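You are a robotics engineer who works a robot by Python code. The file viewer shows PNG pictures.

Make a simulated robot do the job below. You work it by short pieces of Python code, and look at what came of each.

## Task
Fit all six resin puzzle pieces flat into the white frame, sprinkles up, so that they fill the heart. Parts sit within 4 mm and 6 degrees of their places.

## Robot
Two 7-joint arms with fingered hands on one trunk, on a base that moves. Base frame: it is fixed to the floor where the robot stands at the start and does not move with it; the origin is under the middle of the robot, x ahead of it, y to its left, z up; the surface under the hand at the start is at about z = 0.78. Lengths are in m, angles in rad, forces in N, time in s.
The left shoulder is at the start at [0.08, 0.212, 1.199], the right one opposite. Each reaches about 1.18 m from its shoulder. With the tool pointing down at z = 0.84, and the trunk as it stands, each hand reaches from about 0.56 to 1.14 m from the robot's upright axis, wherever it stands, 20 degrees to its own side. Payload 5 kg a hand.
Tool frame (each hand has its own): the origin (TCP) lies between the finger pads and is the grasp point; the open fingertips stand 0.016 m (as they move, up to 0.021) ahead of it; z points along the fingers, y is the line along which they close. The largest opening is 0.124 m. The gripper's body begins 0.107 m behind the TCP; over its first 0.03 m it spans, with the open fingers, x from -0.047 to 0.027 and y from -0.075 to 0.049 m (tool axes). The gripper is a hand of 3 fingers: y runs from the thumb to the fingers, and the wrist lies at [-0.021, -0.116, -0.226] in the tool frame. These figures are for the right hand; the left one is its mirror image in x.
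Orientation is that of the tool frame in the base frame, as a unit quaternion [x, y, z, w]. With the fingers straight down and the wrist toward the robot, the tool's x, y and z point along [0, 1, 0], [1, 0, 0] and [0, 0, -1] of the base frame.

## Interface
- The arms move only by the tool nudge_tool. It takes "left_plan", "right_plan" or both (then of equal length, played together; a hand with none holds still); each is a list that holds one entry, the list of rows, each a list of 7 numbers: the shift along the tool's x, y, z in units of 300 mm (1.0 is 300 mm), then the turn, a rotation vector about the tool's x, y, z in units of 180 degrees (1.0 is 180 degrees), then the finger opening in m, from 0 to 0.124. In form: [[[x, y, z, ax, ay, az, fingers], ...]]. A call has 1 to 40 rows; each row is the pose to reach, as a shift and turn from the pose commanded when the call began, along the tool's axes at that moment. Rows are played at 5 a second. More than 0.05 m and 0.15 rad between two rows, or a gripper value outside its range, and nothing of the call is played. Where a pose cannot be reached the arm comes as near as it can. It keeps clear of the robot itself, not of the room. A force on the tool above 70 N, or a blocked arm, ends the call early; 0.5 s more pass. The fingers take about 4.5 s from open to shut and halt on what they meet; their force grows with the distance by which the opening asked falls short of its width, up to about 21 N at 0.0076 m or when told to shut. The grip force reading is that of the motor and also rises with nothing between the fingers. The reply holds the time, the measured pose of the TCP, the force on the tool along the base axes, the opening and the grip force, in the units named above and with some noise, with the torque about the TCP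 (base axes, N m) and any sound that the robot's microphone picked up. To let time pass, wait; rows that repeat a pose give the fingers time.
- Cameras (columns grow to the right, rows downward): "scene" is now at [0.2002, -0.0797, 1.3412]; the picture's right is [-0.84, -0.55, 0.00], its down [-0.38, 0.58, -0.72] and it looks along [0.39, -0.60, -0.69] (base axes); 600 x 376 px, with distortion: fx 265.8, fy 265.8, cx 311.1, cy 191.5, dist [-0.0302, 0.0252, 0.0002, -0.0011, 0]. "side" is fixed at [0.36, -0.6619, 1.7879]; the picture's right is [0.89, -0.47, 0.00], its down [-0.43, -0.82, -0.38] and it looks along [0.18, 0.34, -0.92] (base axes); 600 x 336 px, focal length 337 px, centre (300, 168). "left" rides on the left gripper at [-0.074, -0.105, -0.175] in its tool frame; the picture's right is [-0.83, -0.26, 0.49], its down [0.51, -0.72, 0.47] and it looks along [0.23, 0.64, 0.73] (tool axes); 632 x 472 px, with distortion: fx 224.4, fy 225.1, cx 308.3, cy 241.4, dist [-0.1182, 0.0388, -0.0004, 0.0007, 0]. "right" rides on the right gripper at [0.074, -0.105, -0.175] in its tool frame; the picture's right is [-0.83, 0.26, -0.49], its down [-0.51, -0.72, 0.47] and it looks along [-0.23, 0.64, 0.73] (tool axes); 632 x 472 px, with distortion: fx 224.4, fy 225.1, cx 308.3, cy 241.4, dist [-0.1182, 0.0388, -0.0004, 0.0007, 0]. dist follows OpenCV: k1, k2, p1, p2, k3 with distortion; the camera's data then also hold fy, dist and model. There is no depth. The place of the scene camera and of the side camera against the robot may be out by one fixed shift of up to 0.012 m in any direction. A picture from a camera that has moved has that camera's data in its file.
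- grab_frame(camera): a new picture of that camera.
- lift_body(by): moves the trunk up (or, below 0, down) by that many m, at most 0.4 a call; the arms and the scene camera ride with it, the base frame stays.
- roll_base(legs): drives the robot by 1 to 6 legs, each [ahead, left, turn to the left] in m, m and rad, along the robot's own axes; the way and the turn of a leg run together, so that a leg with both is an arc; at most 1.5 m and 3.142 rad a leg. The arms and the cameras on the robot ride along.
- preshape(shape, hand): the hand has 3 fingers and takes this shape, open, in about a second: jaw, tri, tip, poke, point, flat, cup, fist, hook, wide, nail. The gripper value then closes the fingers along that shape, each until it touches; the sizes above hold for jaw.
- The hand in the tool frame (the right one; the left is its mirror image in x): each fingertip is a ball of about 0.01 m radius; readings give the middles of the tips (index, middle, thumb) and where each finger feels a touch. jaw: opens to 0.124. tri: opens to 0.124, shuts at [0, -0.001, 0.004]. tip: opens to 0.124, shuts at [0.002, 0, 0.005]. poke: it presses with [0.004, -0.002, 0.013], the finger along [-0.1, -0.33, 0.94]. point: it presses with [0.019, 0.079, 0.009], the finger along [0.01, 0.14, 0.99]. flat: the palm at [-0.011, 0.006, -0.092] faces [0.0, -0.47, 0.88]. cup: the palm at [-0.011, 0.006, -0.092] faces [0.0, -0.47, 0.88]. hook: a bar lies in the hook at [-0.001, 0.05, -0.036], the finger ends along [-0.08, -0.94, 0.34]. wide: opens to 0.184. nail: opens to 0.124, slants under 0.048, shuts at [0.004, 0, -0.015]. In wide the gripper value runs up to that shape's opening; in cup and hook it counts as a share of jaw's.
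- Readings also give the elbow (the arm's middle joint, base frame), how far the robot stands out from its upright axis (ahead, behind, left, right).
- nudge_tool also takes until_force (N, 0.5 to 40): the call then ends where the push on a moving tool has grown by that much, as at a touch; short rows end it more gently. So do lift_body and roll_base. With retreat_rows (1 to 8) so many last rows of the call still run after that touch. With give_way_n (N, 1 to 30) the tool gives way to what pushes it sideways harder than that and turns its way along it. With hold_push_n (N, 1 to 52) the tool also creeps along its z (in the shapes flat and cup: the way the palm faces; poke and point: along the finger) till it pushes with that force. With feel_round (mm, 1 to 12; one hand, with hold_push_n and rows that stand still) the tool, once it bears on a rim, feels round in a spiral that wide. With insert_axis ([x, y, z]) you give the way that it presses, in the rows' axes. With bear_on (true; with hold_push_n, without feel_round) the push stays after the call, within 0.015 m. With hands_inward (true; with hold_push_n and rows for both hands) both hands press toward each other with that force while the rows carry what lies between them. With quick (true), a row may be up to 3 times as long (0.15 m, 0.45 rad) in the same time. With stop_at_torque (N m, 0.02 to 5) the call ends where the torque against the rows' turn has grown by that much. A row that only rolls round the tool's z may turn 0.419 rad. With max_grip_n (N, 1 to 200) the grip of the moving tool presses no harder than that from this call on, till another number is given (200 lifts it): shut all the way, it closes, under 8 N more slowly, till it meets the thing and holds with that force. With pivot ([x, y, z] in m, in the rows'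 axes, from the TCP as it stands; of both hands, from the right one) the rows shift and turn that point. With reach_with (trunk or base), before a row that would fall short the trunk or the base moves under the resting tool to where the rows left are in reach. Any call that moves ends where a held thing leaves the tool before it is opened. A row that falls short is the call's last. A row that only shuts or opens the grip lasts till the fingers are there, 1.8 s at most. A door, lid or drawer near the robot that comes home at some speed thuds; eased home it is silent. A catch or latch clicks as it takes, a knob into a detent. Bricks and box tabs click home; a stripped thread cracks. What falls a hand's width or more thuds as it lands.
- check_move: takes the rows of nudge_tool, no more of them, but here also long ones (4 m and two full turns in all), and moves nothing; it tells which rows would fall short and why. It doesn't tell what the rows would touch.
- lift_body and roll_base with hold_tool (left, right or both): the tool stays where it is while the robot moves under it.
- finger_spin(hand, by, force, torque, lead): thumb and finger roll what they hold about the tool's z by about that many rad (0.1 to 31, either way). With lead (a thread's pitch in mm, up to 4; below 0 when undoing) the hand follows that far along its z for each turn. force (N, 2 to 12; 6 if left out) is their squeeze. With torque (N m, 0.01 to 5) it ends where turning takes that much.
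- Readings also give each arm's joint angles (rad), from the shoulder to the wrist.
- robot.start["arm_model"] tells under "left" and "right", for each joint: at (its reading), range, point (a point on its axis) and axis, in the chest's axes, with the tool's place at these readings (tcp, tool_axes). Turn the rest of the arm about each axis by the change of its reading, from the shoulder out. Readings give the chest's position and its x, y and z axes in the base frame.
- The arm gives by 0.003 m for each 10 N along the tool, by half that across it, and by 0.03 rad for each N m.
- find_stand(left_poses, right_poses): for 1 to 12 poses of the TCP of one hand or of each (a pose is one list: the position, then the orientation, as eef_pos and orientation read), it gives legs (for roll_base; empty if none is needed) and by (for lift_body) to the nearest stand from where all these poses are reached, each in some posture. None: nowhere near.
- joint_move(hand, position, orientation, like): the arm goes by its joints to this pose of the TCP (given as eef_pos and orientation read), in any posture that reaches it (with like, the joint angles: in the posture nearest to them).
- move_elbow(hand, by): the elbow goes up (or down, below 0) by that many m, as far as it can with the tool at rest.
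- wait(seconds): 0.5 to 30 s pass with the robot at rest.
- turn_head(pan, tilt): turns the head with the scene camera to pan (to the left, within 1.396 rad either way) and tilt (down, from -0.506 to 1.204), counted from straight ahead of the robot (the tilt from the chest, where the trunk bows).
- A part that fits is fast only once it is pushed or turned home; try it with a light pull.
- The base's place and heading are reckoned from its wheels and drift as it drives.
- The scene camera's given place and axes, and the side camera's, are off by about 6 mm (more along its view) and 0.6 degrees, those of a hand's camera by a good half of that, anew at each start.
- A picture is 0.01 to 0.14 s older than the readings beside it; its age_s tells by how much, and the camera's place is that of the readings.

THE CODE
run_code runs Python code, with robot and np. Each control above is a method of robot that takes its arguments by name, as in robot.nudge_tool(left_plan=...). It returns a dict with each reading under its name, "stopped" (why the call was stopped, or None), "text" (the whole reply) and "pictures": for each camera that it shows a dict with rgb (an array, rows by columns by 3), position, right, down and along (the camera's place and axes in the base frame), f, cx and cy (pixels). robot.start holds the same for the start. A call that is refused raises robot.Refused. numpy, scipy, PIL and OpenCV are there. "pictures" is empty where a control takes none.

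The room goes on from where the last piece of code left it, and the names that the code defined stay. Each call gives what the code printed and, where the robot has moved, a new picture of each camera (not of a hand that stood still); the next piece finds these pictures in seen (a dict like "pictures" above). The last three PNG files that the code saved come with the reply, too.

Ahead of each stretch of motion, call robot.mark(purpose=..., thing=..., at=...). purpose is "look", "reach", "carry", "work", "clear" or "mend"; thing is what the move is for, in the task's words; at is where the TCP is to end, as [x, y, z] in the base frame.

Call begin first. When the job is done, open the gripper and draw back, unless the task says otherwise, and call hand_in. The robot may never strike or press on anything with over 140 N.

Request:
begin()

```text
The code runs in /workdir/runs/start0.
clock: 0.0
left_eef_pos: [0.7234, -0.1026, 1.0965]
left_orientation: [0.707, 0.707, 0.0, 0.0]
left_wrist_force: [0.0, 0.3, -0.8]
left_wrist_torque: [0.01, 0.0, -0.01]
left_width: 0.1236
left_gripper_force: 0.0
left_shape: jaw
left_fingertips: [[-0.0083, 0.0715, 0.0041], [0.0163, 0.0731, 0.0054], [-0.0004, -0.0719, 0.0022]]
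left_joint angles: [1.765, 0.188, -0.915, 1.838, 0.637, -2.011, 1.084]
left_elbow: [0.534, 0.2746, 1.0629]
right_eef_pos: [0.4192, -0.4914, 1.005]
right_orientation: [0.707, 0.707, 0.001, 0.001]
right_wrist_force: [0.4, -0.1, -0.5]
right_wrist_torque: [-0.01, 0.0, -0.01]
right_width: 0.1236
right_gripper_force: 0.1
right_shape: jaw
right_fingertips: [[0.009, 0.071, 0.0043], [-0.0162, 0.0721, 0.0053], [0.0003, -0.0722, 0.0023]]
right_joint angles: [0.747, 2.529, -0.853, 2.461, 0.59, -0.059, 1.552]
right_elbow: [0.0187, -0.5101, 1.5689]
trunk travel left (down, up): [-0.394, 0.17]
robot x, y, heading: [-0.0015, 0.0003, 0.005]
stands out: [0.819, 0.273, 0.354, 0.603]
chest position: [0.0633, -0.0003, 1.2079]
chest axes: [[0.8652, 0.0, -0.5014], [0.0, 1.0, 0.0], [0.5014, 0.0, 0.8652]]
head pan, tilt: [-0.993, 0.766]
at 0 s; pictures: scene, right, left, side
```

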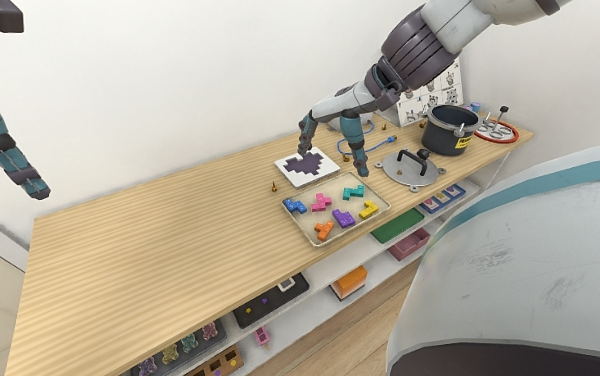

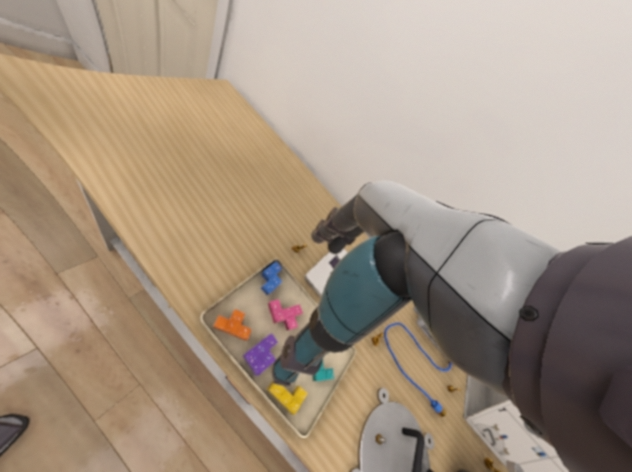

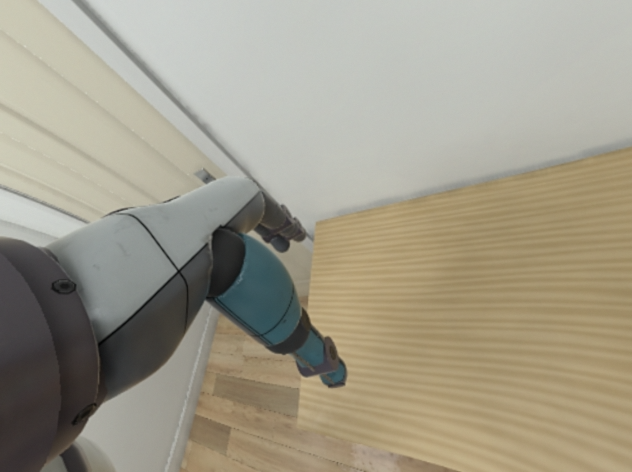

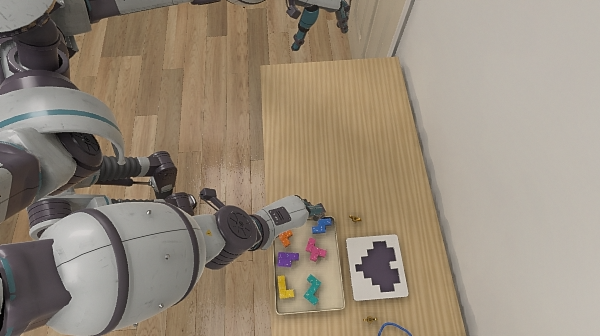

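```python
from PIL import Image
import cv2, json
S=robot.start
print(S.keys())
P=S['pictures']
for k,v in P.items():
    print(k,{kk:(vv if kk!='rgb' else vv.shape) for kk,vv in v.items()})
def crop(p,box,s,name):
    im=Image.fromarray(p['rgb'] if isinstance(p,dict) else p).crop(box)
    im=im.resize((im.width*s,im.height*s),Image.BICUBIC); im.save(name)
crop(P['side'],(265,200,425,330),7,'a.png')
crop(P['scene'],(260,135,410,255),7,'b.png')
crop(P['right'],(190,240,380,450),5,'c.png')
print(S['arm_model'])
```

```text
dict_keys(['stopped', 'text', 'clock', 'left_eef_pos', 'left_orientation', 'left_wrist_force', 'left_wrist_torque', 'left_width', 'left_gripper_force', 'left_shape', 'left_fingertips', 'left_joint angles', 'left_elbow', 'right_eef_pos', 'right_orientation', 'right_wrist_force', 'right_wrist_torque', 'right_width', 'right_gripper_force', 'right_shape', 'right_fingertips', 'right_joint angles', 'right_elbow', 'trunk travel left (down, up)', 'robot x, y, heading', 'stands out', 'chest position', 'chest axes', 'head pan, tilt', 'pictures', 'arm_model'])
scene {'position': array([ 0.2002, -0.0797,  1.3412]), 'right': array([-0.838 , -0.5456,  0.    ]), 'down': array([-0.3781,  0.5808, -0.7209]), 'along': array([ 0.3933, -0.6042, -0.693 ]), 'f': 265.8, 'cx': 311.1, 'cy': 191.5, 'fy': 265.8, 'dist': array([-0.0302,  0.0252,  0.0002, -0.0011,  0.    ]), 'model': 'radial', 'age_s': 0.03, 'rgb': (376, 600, 3)}
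right {'position': array([ 0.3139, -0.4173,  1.1787]), 'right': array([ 0.2605, -0.8305,  0.4923]), 'down': array([-0.7207, -0.5066, -0.4733]), 'along': array([ 0.6426, -0.2315, -0.7304]), 'f': 224.4, 'cx': 308.3, 'cy': 241.4, 'fy': 225.1, 'dist': array([-0.1182,  0.0388, -0.0004,  0.0007,  0.    ]), 'model': 'radial', 'age_s': 0.048, 'rgb': (472, 632, 3)}
left {'position': array([ 0.6189, -0.1761,  1.2699]), 'right': array([-0.2603, -0.8309, -0.4918]), 'down': array([-0.7225,  0.5056, -0.4716]), 'along': array([ 0.6405,  0.2325, -0.7319]), 'f': 224.4, 'cx': 308.3, 'cy': 241.4, 'fy': 225.1, 'dist': array([-0.1182,  0.0388, -0.0004,  0.0007,  0.    ]), 'model': 'radial', 'age_s': 0.026, 'rgb': (472, 632, 3)}
side {'position': array([ 0.36  , -0.6619,  1.7879]), 'right': array([ 0.8851, -0.4654,  0.    ]), 'down': array([-0.4296, -0.8169, -0.3849]), 'along': array([ 0.1792,  0.3407, -0.9229]), 'f': 336.6, 'cx': 300.0, 'cy': 168.0, 'age_s': 0.029, 'rgb': (336, 600, 3)}
{'left': {'at': [1.7647, 0.18815, -0.91473, 1.83748, 0.63635, -2.0101, 1.08472], 'range': [[-1.15192, 2.96706], [-0.40143, 2.56563], [-2.56563, 2.56563], [0.03491, 2.51327], [-2.86234, 2.86234], [-2.00713, 2.00713], [-3.00197, 3.00197]], 'point': [[0.02, 0.1279, 0.0], [0.02, 0.2117, 0.0], [0.1583, 0.2386, 0.0272], [0.4821, 0.2732, 0.1131], [0.4837, 0.1593, 0.204], [0.4155, -0.081, 0.3707], [0.4662, -0.081, 0.3493]], 'axis': [[0.0, -1.0, 0.0], [-0.1927, 0.0, 0.9812], [-0.9639, -0.187, -0.1893], [0.2647, -0.5992, -0.7556], [0.2271, 0.8002, -0.5551], [-0.3441, -0.4673, -0.8144], [-0.9211, -0.0001, 0.3892]], 'slides': [False, False, False, False, False, False, False], 'tcp': [0.6288, -0.1023, 0.2337], 'tool_axes': [[-0.0001, 1.0, -0.0001], [0.8652, 0.0001, 0.5014], [0.5014, 0.0, -0.8652]]}, 'right': {'at': [0.74683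, 2.52916, -0.85416, 2.46144, 0.58922, -0.05917, 1.5509], 'range': [[-1.15192, 2.96706], [-0.40143, 2.56563], [-2.56563, 2.56563], [0.03491, 2.51327], [-2.86234, 2.86234], [-2.00713, 2.00713], [-3.00197, 3.00197]], 'point': [[0.02, -0.128, 0.0], [0.02, -0.2117, 0.0], [-0.0598, -0.2942, 0.0862], [-0.218, -0.5089, 0.2919], [-0.0788, -0.5308, 0.2544], [0.1976, -0.5131, 0.1384], [0.2483, -0.5131, 0.1171]], 'axis': [[0.0, -1.0, 0.0], [-0.7339, 0.0, -0.6793], [-0.5558, -0.5749, 0.6005], [0.2968, 0.5375, 0.7893], [0.9205, 0.0589, -0.3863], [0.388, -0.0206, 0.9214], [0.9216, -0.0002, -0.3881]], 'slides': [False, False, False, False, False, False, False], 'tcp': [0.411, -0.4918, 0.0016], 'tool_axes': [[0.0005, 1.0, 0.0005], [0.8646, -0.0006, 0.5025], [0.5025, 0.0002, -0.8646]]}}
at 0 s; pictures: a.png, b.png, c.png
```

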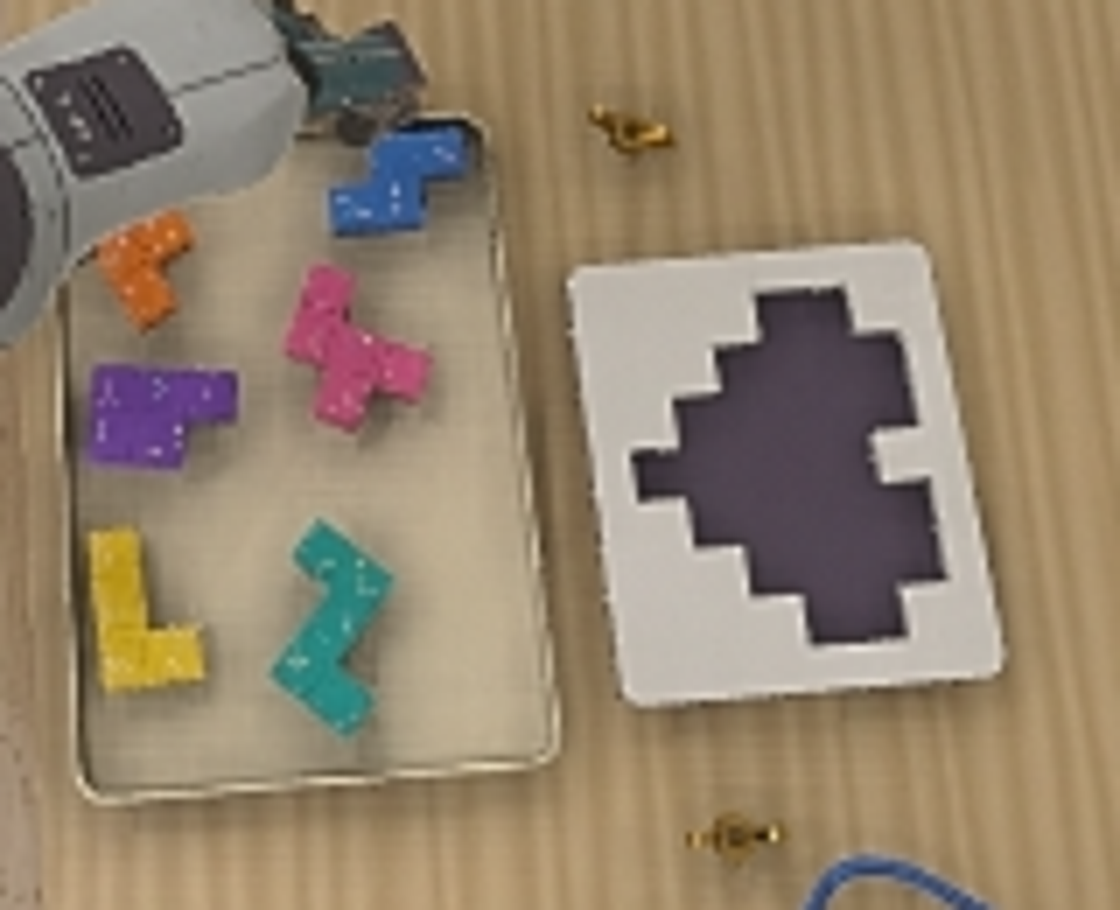

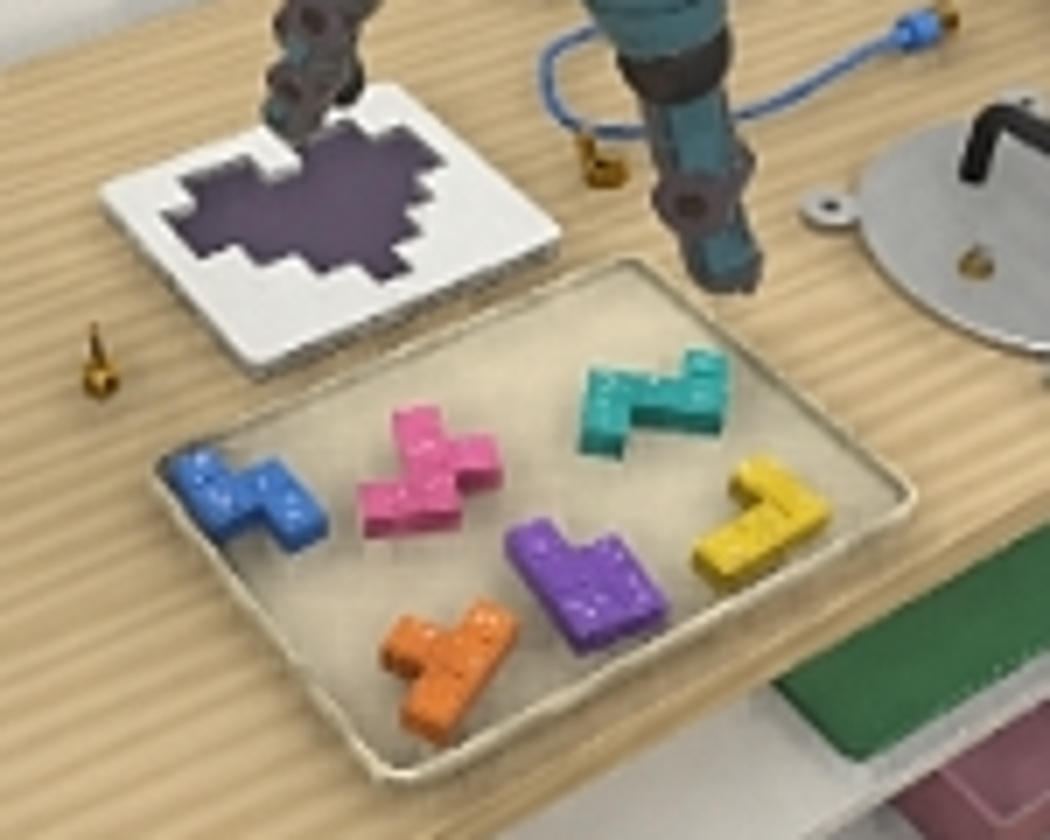

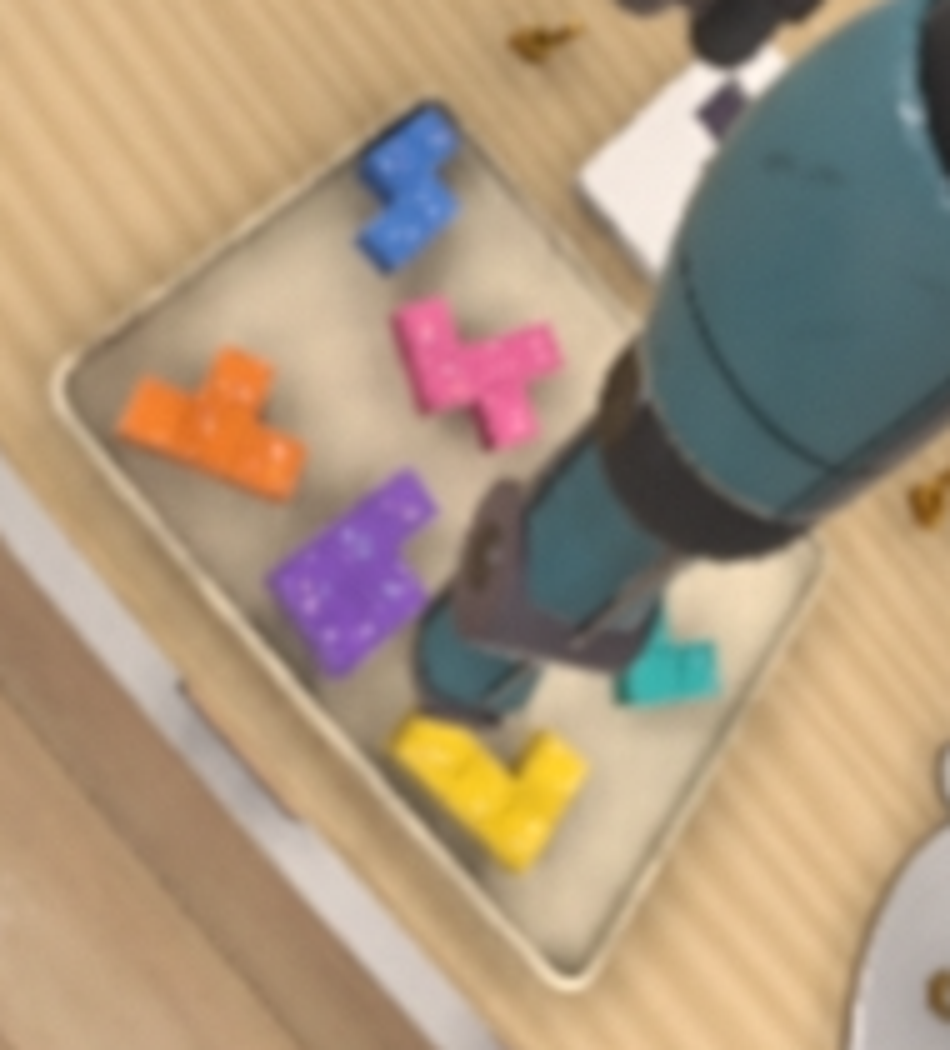

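```python
from scipy.spatial.transform import Rotation as Rot
def avg(cam,n=12):
    fr=[]
    for i in range(n):
        r=robot.grab_frame(camera=cam); p=r['pictures'][cam]; fr.append(p['rgb'].astype(np.float32))
    q=dict(p); q['rgbf']=np.mean(fr,0); q['rgb']=np.clip(q['rgbf']+.5,0,255).astype(np.uint8); return q
def proj(p,X):
    X=np.asarray(X,float); d=X-p['position']
    x=d@p['right']; y=d@p['down']; z=d@p['along']
    x=x/z;y=y/z
    if 'dist' in p:
        k1,k2,p1,p2,k3=p['dist']; r2=x*x+y*y; g=1+k1*r2+k2*r2**2+k3*r2**3
        x,y=x*g+2*p1*x*y+p2*(r2+2*x*x), y*g+p1*(r2+2*y*y)+2*p2*x*y
    return np.stack([p['f']*x+p['cx'],p.get('fy',p['f'])*y+p['cy']],-1)
def ray(p,uv):
    uv=np.asarray(uv,float).reshape(-1,2)
    K=np.array([[p['f'],0,p['cx']],[0,p.get('fy',p['f']),p['cy']],[0,0,1]])
    n=cv2.undistortPointsIter(uv.reshape(-1,1,2),K,np.array(p.get('dist',np.zeros(5)),float),None,None,(cv2.TERM_CRITERIA_COUNT|cv2.TERM_CRITERIA_EPS,50,1e-9)).reshape(-1,2)
    d=n[:,:1]*p['right']+n[:,1:]*p['down']+p['along']
    return d/np.linalg.norm(d,axis=1,keepdims=True)
def back(p,uv,z):
    d=ray(p,uv); t=(z-p['position'][2])/d[:,2]
    return p['position']+d*t[:,None]
def tri(obs):
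    A=np.zeros((3,3));b=np.zeros(3)
    for p,uv in obs:
        d=ray(p,uv)[0];M=np.eye(3)-np.outer(d,d);A+=M;b+=M@p['position']
    X=np.linalg.solve(A,b)
    return X,[np.round(proj(p,X)-uv,2) for p,uv in obs]
def ortho(p,z,x0,x1,y0,y1,res=0.0005,grid=0.02):
    # picture: right = +x, up = +y
    xs=np.arange(x0,x1,res);ys=np.arange(y1,y0,-res)
    XX,YY=np.meshgrid(xs,ys);uv=proj(p,np.stack([XX,YY,np.full_like(XX,z)],-1)).astype(np.float32)
    im=cv2.remap(p['rgb'],uv[...,0],uv[...,1],cv2.INTER_CUBIC)
    if grid:
        im=im.copy()
        for x in np.arange(np.ceil(x0/grid)*grid,x1,grid):
            c=int(round((x-x0)/res)); cv2.line(im,(c,0),(c,8),(0,0,0),1); cv2.putText(im,'%.2f'%x,(c-14,20),0,0.35,(0,0,0),1)
            for y in np.arange(np.ceil(y0/grid)*grid,y1,grid):
                cv2.circle(im,(c,int(round((y1-y)/res))),1,(0,0,0),-1)
        for y in np.arange(np.ceil(y0/grid)*grid,y1,grid):
            c=int(round((y1-y)/res)); cv2.putText(im,'%.2f'%y,(0,c+4),0,0.35,(0,0,0),1)
    return im
A0={c:avg(c) for c in ['side','scene','right']}
print(robot.grab_frame(camera='side')['text'])
for c in A0:
    Image.fromarray(ortho(A0[c],0.795,0.2,0.68,-0.88,-0.40)).save(c+'.png')
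```

```text
taken
at 0 s; pictures: side.png, scene.png, right.png
```

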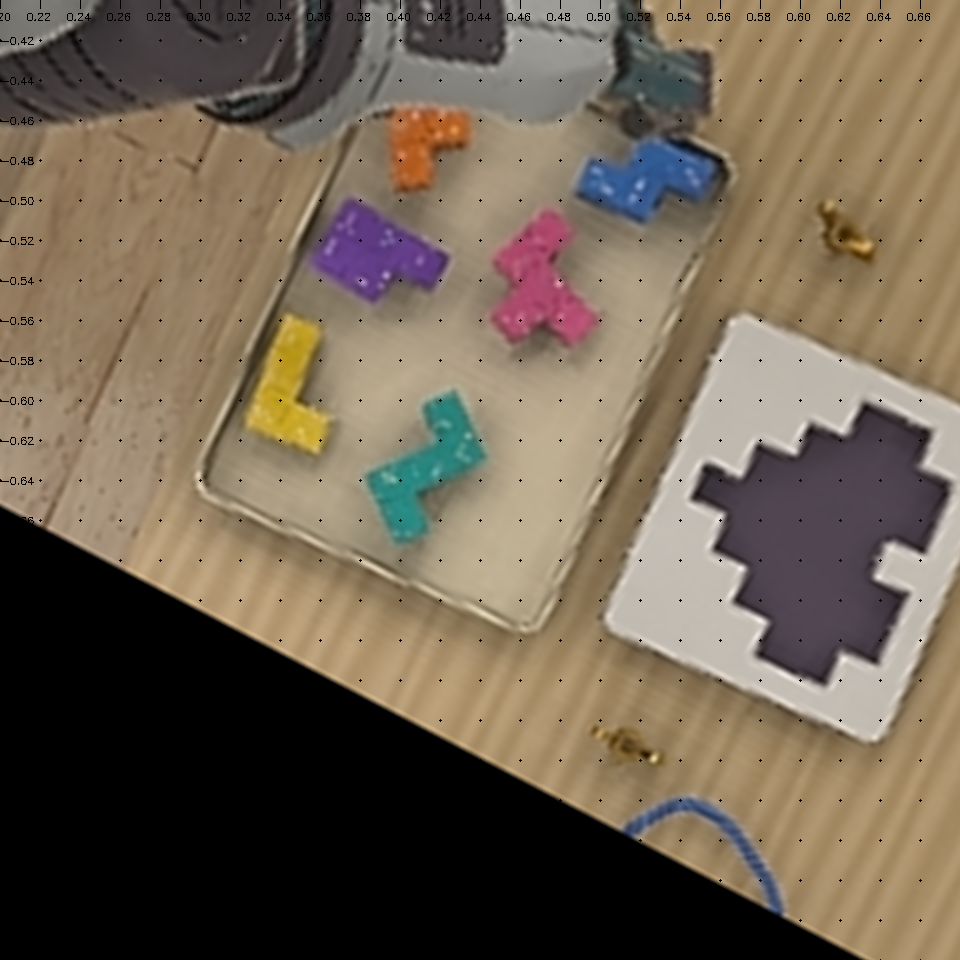

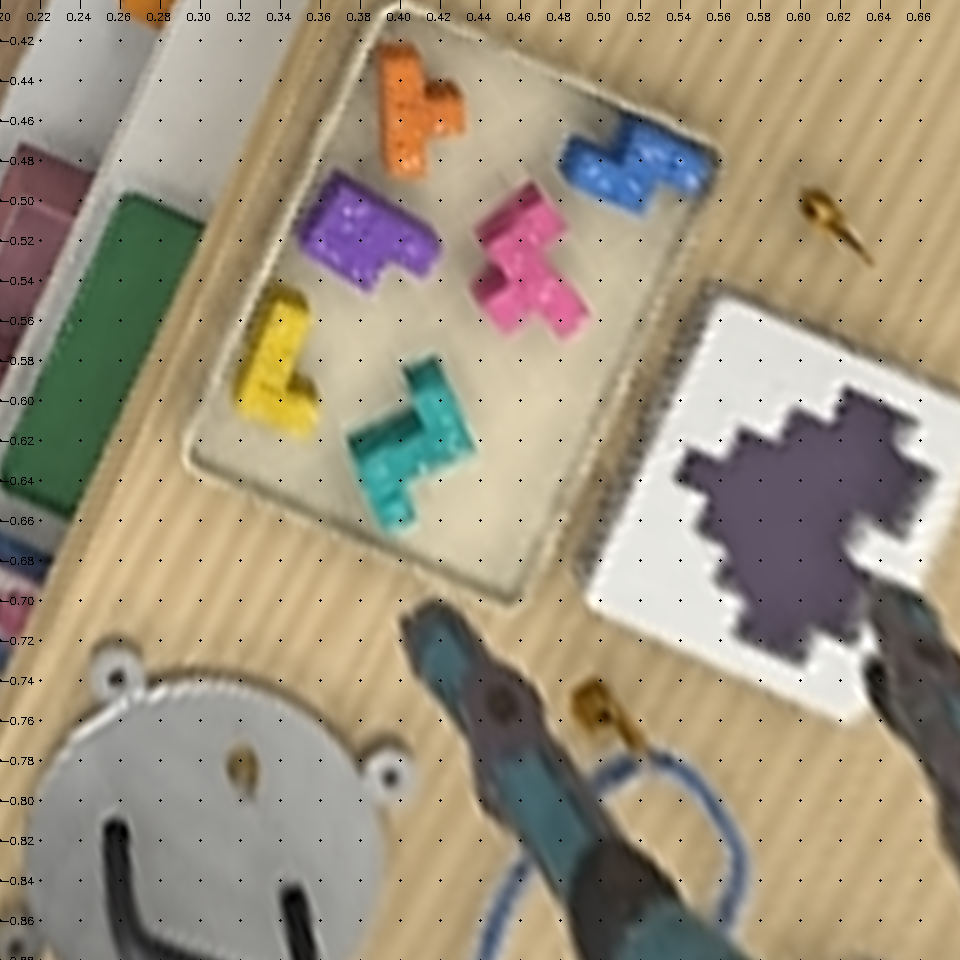

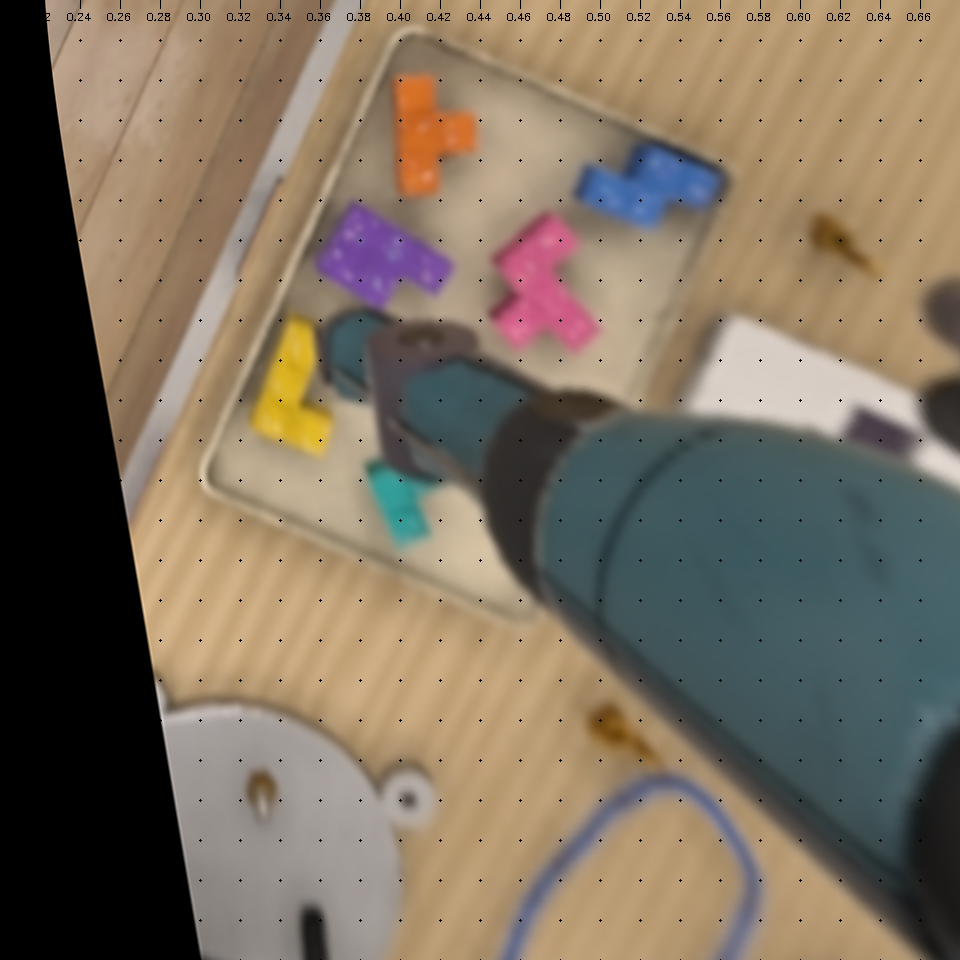

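```python
# shapes as seen from above (x right, y up in the piece's own axes)
SH={'orange':[(0,1),(0,0),(0,-1),(1,0)],
    'blue':[(-1,0),(0,0),(0,1),(1,1)],
    'purple':[(0,0),(1,0),(2,0),(0,-1),(1,-1)],
    'yellow':[(0,0),(0,1),(0,2),(1,0)],
    'teal':[(-1,-1),(-1,0),(0,0),(1,0),(1,1)],
    'pink':[(0,0),(1,0),(0,-1),(-1,0),(-1,1)]}
# heart: x from the tip (0) to the lobes (5), y across
HEART=[(0,0)]+[(1,j) for j in (-1,0,1)]+[(2,j) for j in range(-2,3)]+[(i,j) for i in (3,4) for j in range(-3,4)]+[(5,j) for j in (-2,-1,1,2)]
def rotc(c,k):
    for _ in range(k%4): c=(-c[1],c[0])
    return c
sols=[]
def solve(free,left,acc):
    if not left: sols.append(acc);return
    t=min(free)
    for n in left:
        for k in range(4):
            cs=[rotc(c,k) for c in SH[n]]; m=min(cs); o=(t[0]-m[0],t[1]-m[1])
            s={(c[0]+o[0],c[1]+o[1]) for c in cs}
            if n in('blue','teal') and k>1: continue
            if s<=free: solve(free-s,[l for l in left if l!=n],acc+[(n,k,o)])
solve(set(HEART),list(SH),[])
for s in sols:
    print(s); g={}
    for n,k,o in s:
        for c in SH[n]:
            c=rotc(c,k); g[(c[0]+o[0],c[1]+o[1])]={'pink':'F','purple':'P','blue':'S','teal':'Z','yellow':'L','orange':'T'}[n]
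    for j in range(3,-4,-1): print(' '.join(g.get((i,j),'.') for i in range(6)))
crop(A0['side'],(340,228,416,308),12,'a.png')
crop(A0['scene'],(270,143,346,193),14,'b.png')
crop(A0['scene'],(277,175,392,250),10,'c.png')
```

```text
[('pink', 3, (1, 0)), ('yellow', 0, (2, -2)), ('purple', 2, (4, 2)), ('blue', 0, (4, -3)), ('orange', 1, (4, -1)), ('teal', 0, (4, 1))]
. . . P P .
. . P P P Z
. F F Z Z Z
F F L Z T .
. F L T T T
. . L L S S
. . . S S .
at 0 s; pictures: a.png, b.png, c.png
```

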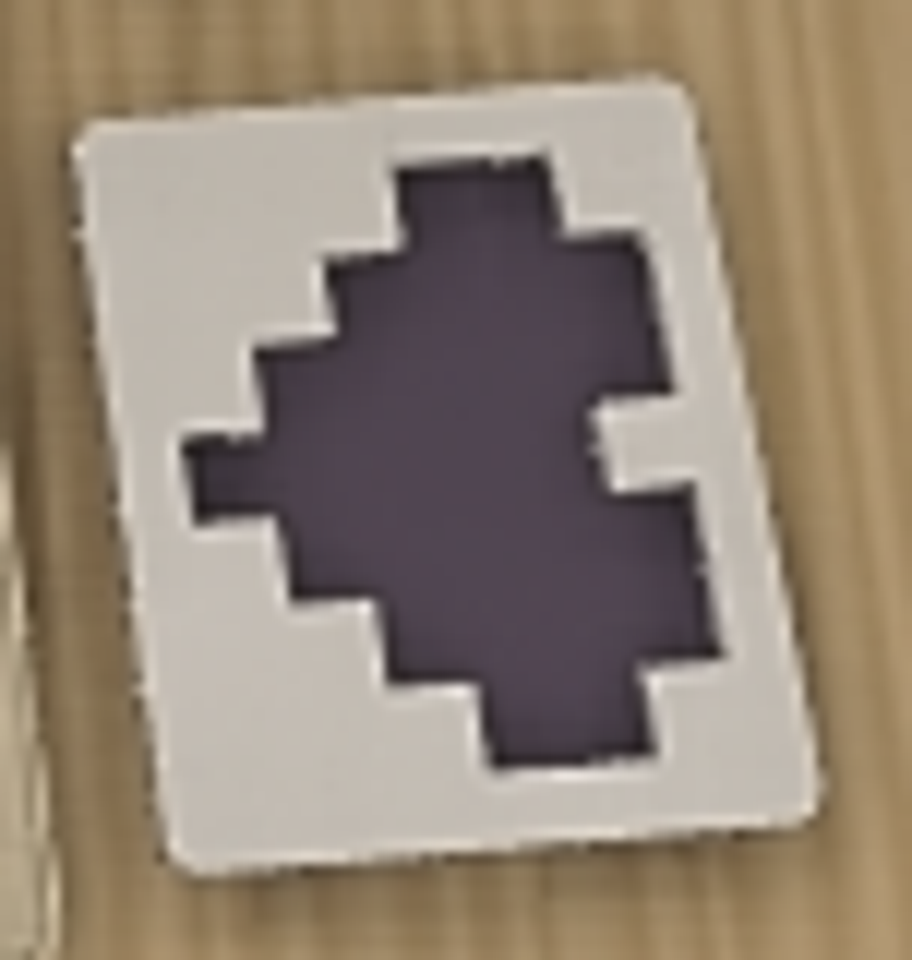

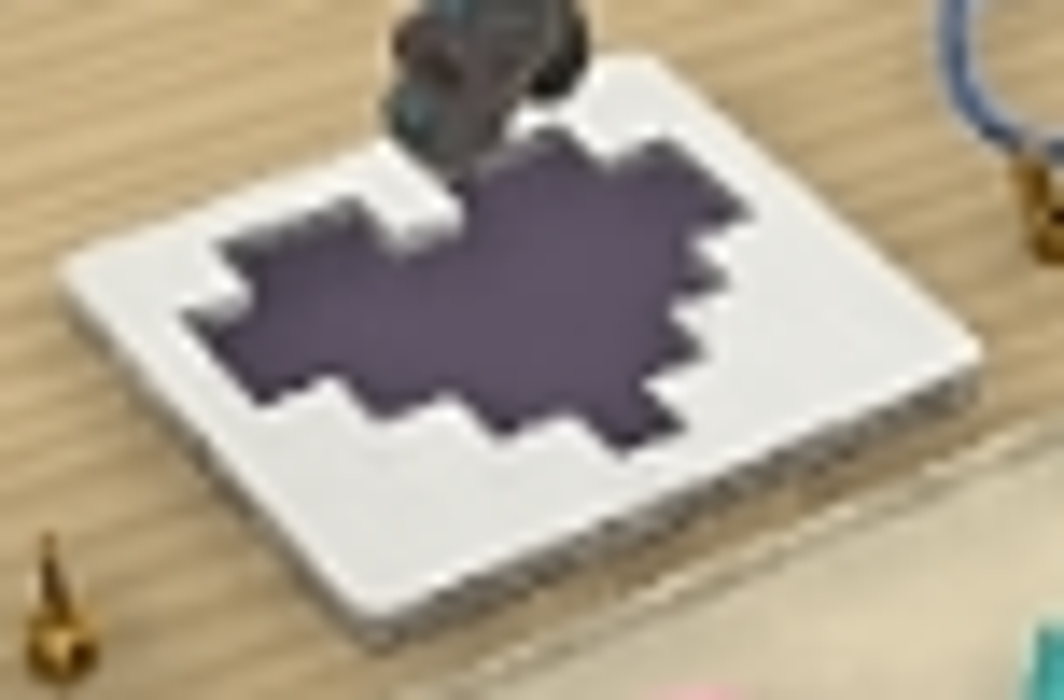

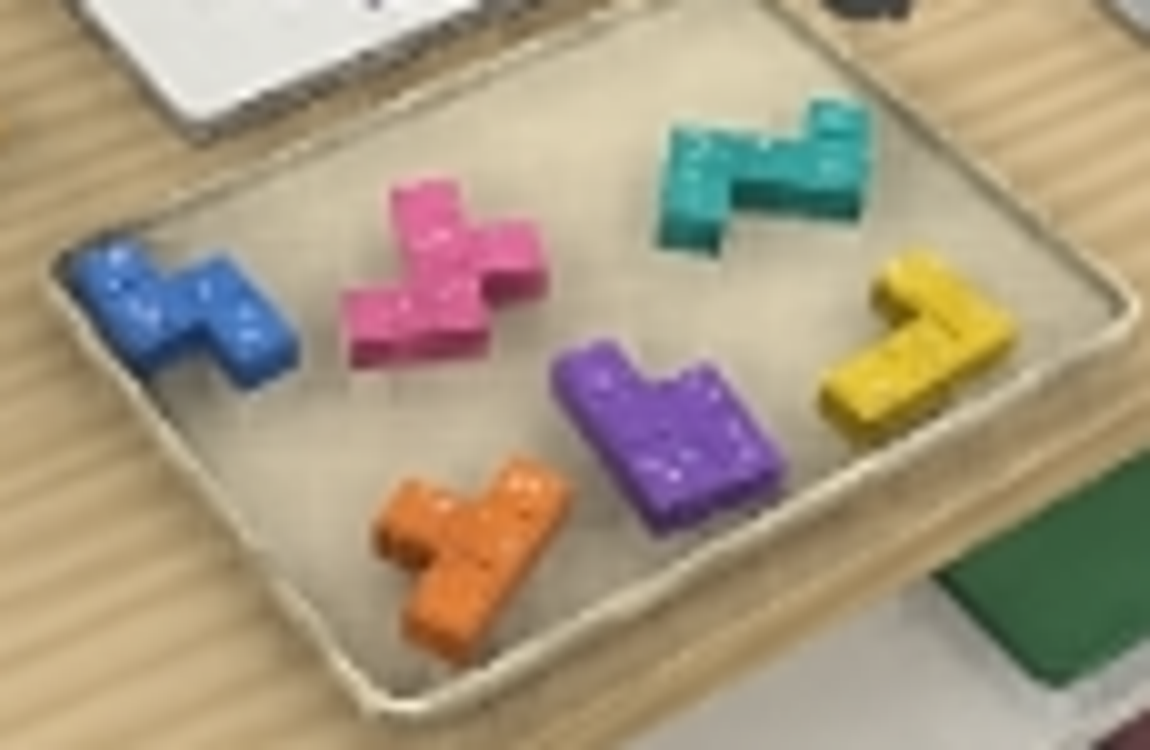

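```python
import time,os
print(os.cpu_count())
from scipy.optimize import least_squares
from scipy.ndimage import map_coordinates, gaussian_filter1d
def outline(cells):
    cs=set(cells);E={}
    for (i,j) in cs:
        if (i,j-1) not in cs:E[(i-.5,j-.5)]=(i+.5,j-.5)
        if (i+1,j) not in cs:E[(i+.5,j-.5)]=(i+.5,j+.5)
        if (i,j+1) not in cs:E[(i+.5,j+.5)]=(i-.5,j+.5)
        if (i-1,j) not in cs:E[(i-.5,j+.5)]=(i-.5,j-.5)
    s=min(E);L=[s]
    while E[L[-1]]!=s:L.append(E[L[-1]])
    L=np.array(L);V=[];N=[]
    for i in range(len(L)):
        a=L[i]-L[i-1];b=L[(i+1)%len(L)]-L[i]
        if abs(a@b)<.5: V.append(L[i]);N.append(np.array([a[1],-a[0]])+np.array([b[1],-b[0]]))
    return np.array(V),np.array(N)   # ccw corners, outward offsets
OL={n:outline(c) for n,c in SH.items()};OL['heart']=outline(HEART)
def R2(a): return np.array([[np.cos(a),-np.sin(a)],[np.sin(a),np.cos(a)]])
def poly(n,pose,c,off):
    V,N=OL[n];return (V*c+N*off)@R2(pose[2]).T+np.array(pose[:2])
d2r=np.pi/180
pose0={'orange':[0.407,-0.466,2*d2r],'blue':[0.520,-0.499,-22*d2r],'purple':[0.380,-0.514,-32*d2r],'yellow':[0.337,-0.607,-19*d2r],'teal':[0.413,-0.633,27*d2r],'pink':[0.472,-0.547,-47*d2r],'heart':[0.559,-0.645,-24*d2r]}
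def overlay(p,polys,box,s,name=None):
    im=np.array(Image.fromarray(p['rgb']).crop(box).resize(((box[2]-box[0])*s,(box[3]-box[1])*s),Image.BICUBIC))
    for Q,col in polys:
        uv=(proj(p,Q)-np.array(box[:2])+.5)*s-.5
        cv2.polylines(im,[np.round(uv*16).astype(np.int32)],True,col,1,cv2.LINE_AA,4)
    if name: Image.fromarray(im).save(name)
    return im
def Z(Q,z): return np.c_[Q,np.full(len(Q),z)]
pl=[(Z(poly(n,pose0[n],0.02,0.001 if n=='heart' else 0),0.795),(255,255,255) if n!='heart' else (255,0,0)) for n in pose0]
overlay(A0['side'],pl,(265,205,420,320),8,'a.png')
for i in range(4):
    r=robot.grab_frame(camera='right'); p=r['pictures']['right']; print(r.keys(),p['position'],p['along'],p['right'])
crop(A0['right'],(260,190,400,400),5,'b.png')
crop(A0['scene'],(285,85,385,185),9,'c.png')
```

```text
2
dict_keys(['stopped', 'text', 'taken', 'pictures']) [ 0.3139 -0.4173  1.1787] [ 0.6426 -0.2315 -0.7304] [ 0.2605 -0.8305  0.4923]
dict_keys(['stopped', 'text', 'taken', 'pictures']) [ 0.3139 -0.4173  1.1787] [ 0.6426 -0.2315 -0.7304] [ 0.2605 -0.8305  0.4923]
dict_keys(['stopped', 'text', 'taken', 'pictures']) [ 0.3139 -0.4173  1.1787] [ 0.6426 -0.2315 -0.7304] [ 0.2605 -0.8305  0.4923]
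dict_keys(['stopped', 'text', 'taken', 'pictures']) [ 0.3139 -0.4173  1.1787] [ 0.6426 -0.2315 -0.7304] [ 0.2605 -0.8305  0.4923]
at 0 s; pictures: a.png, b.png, c.png
```

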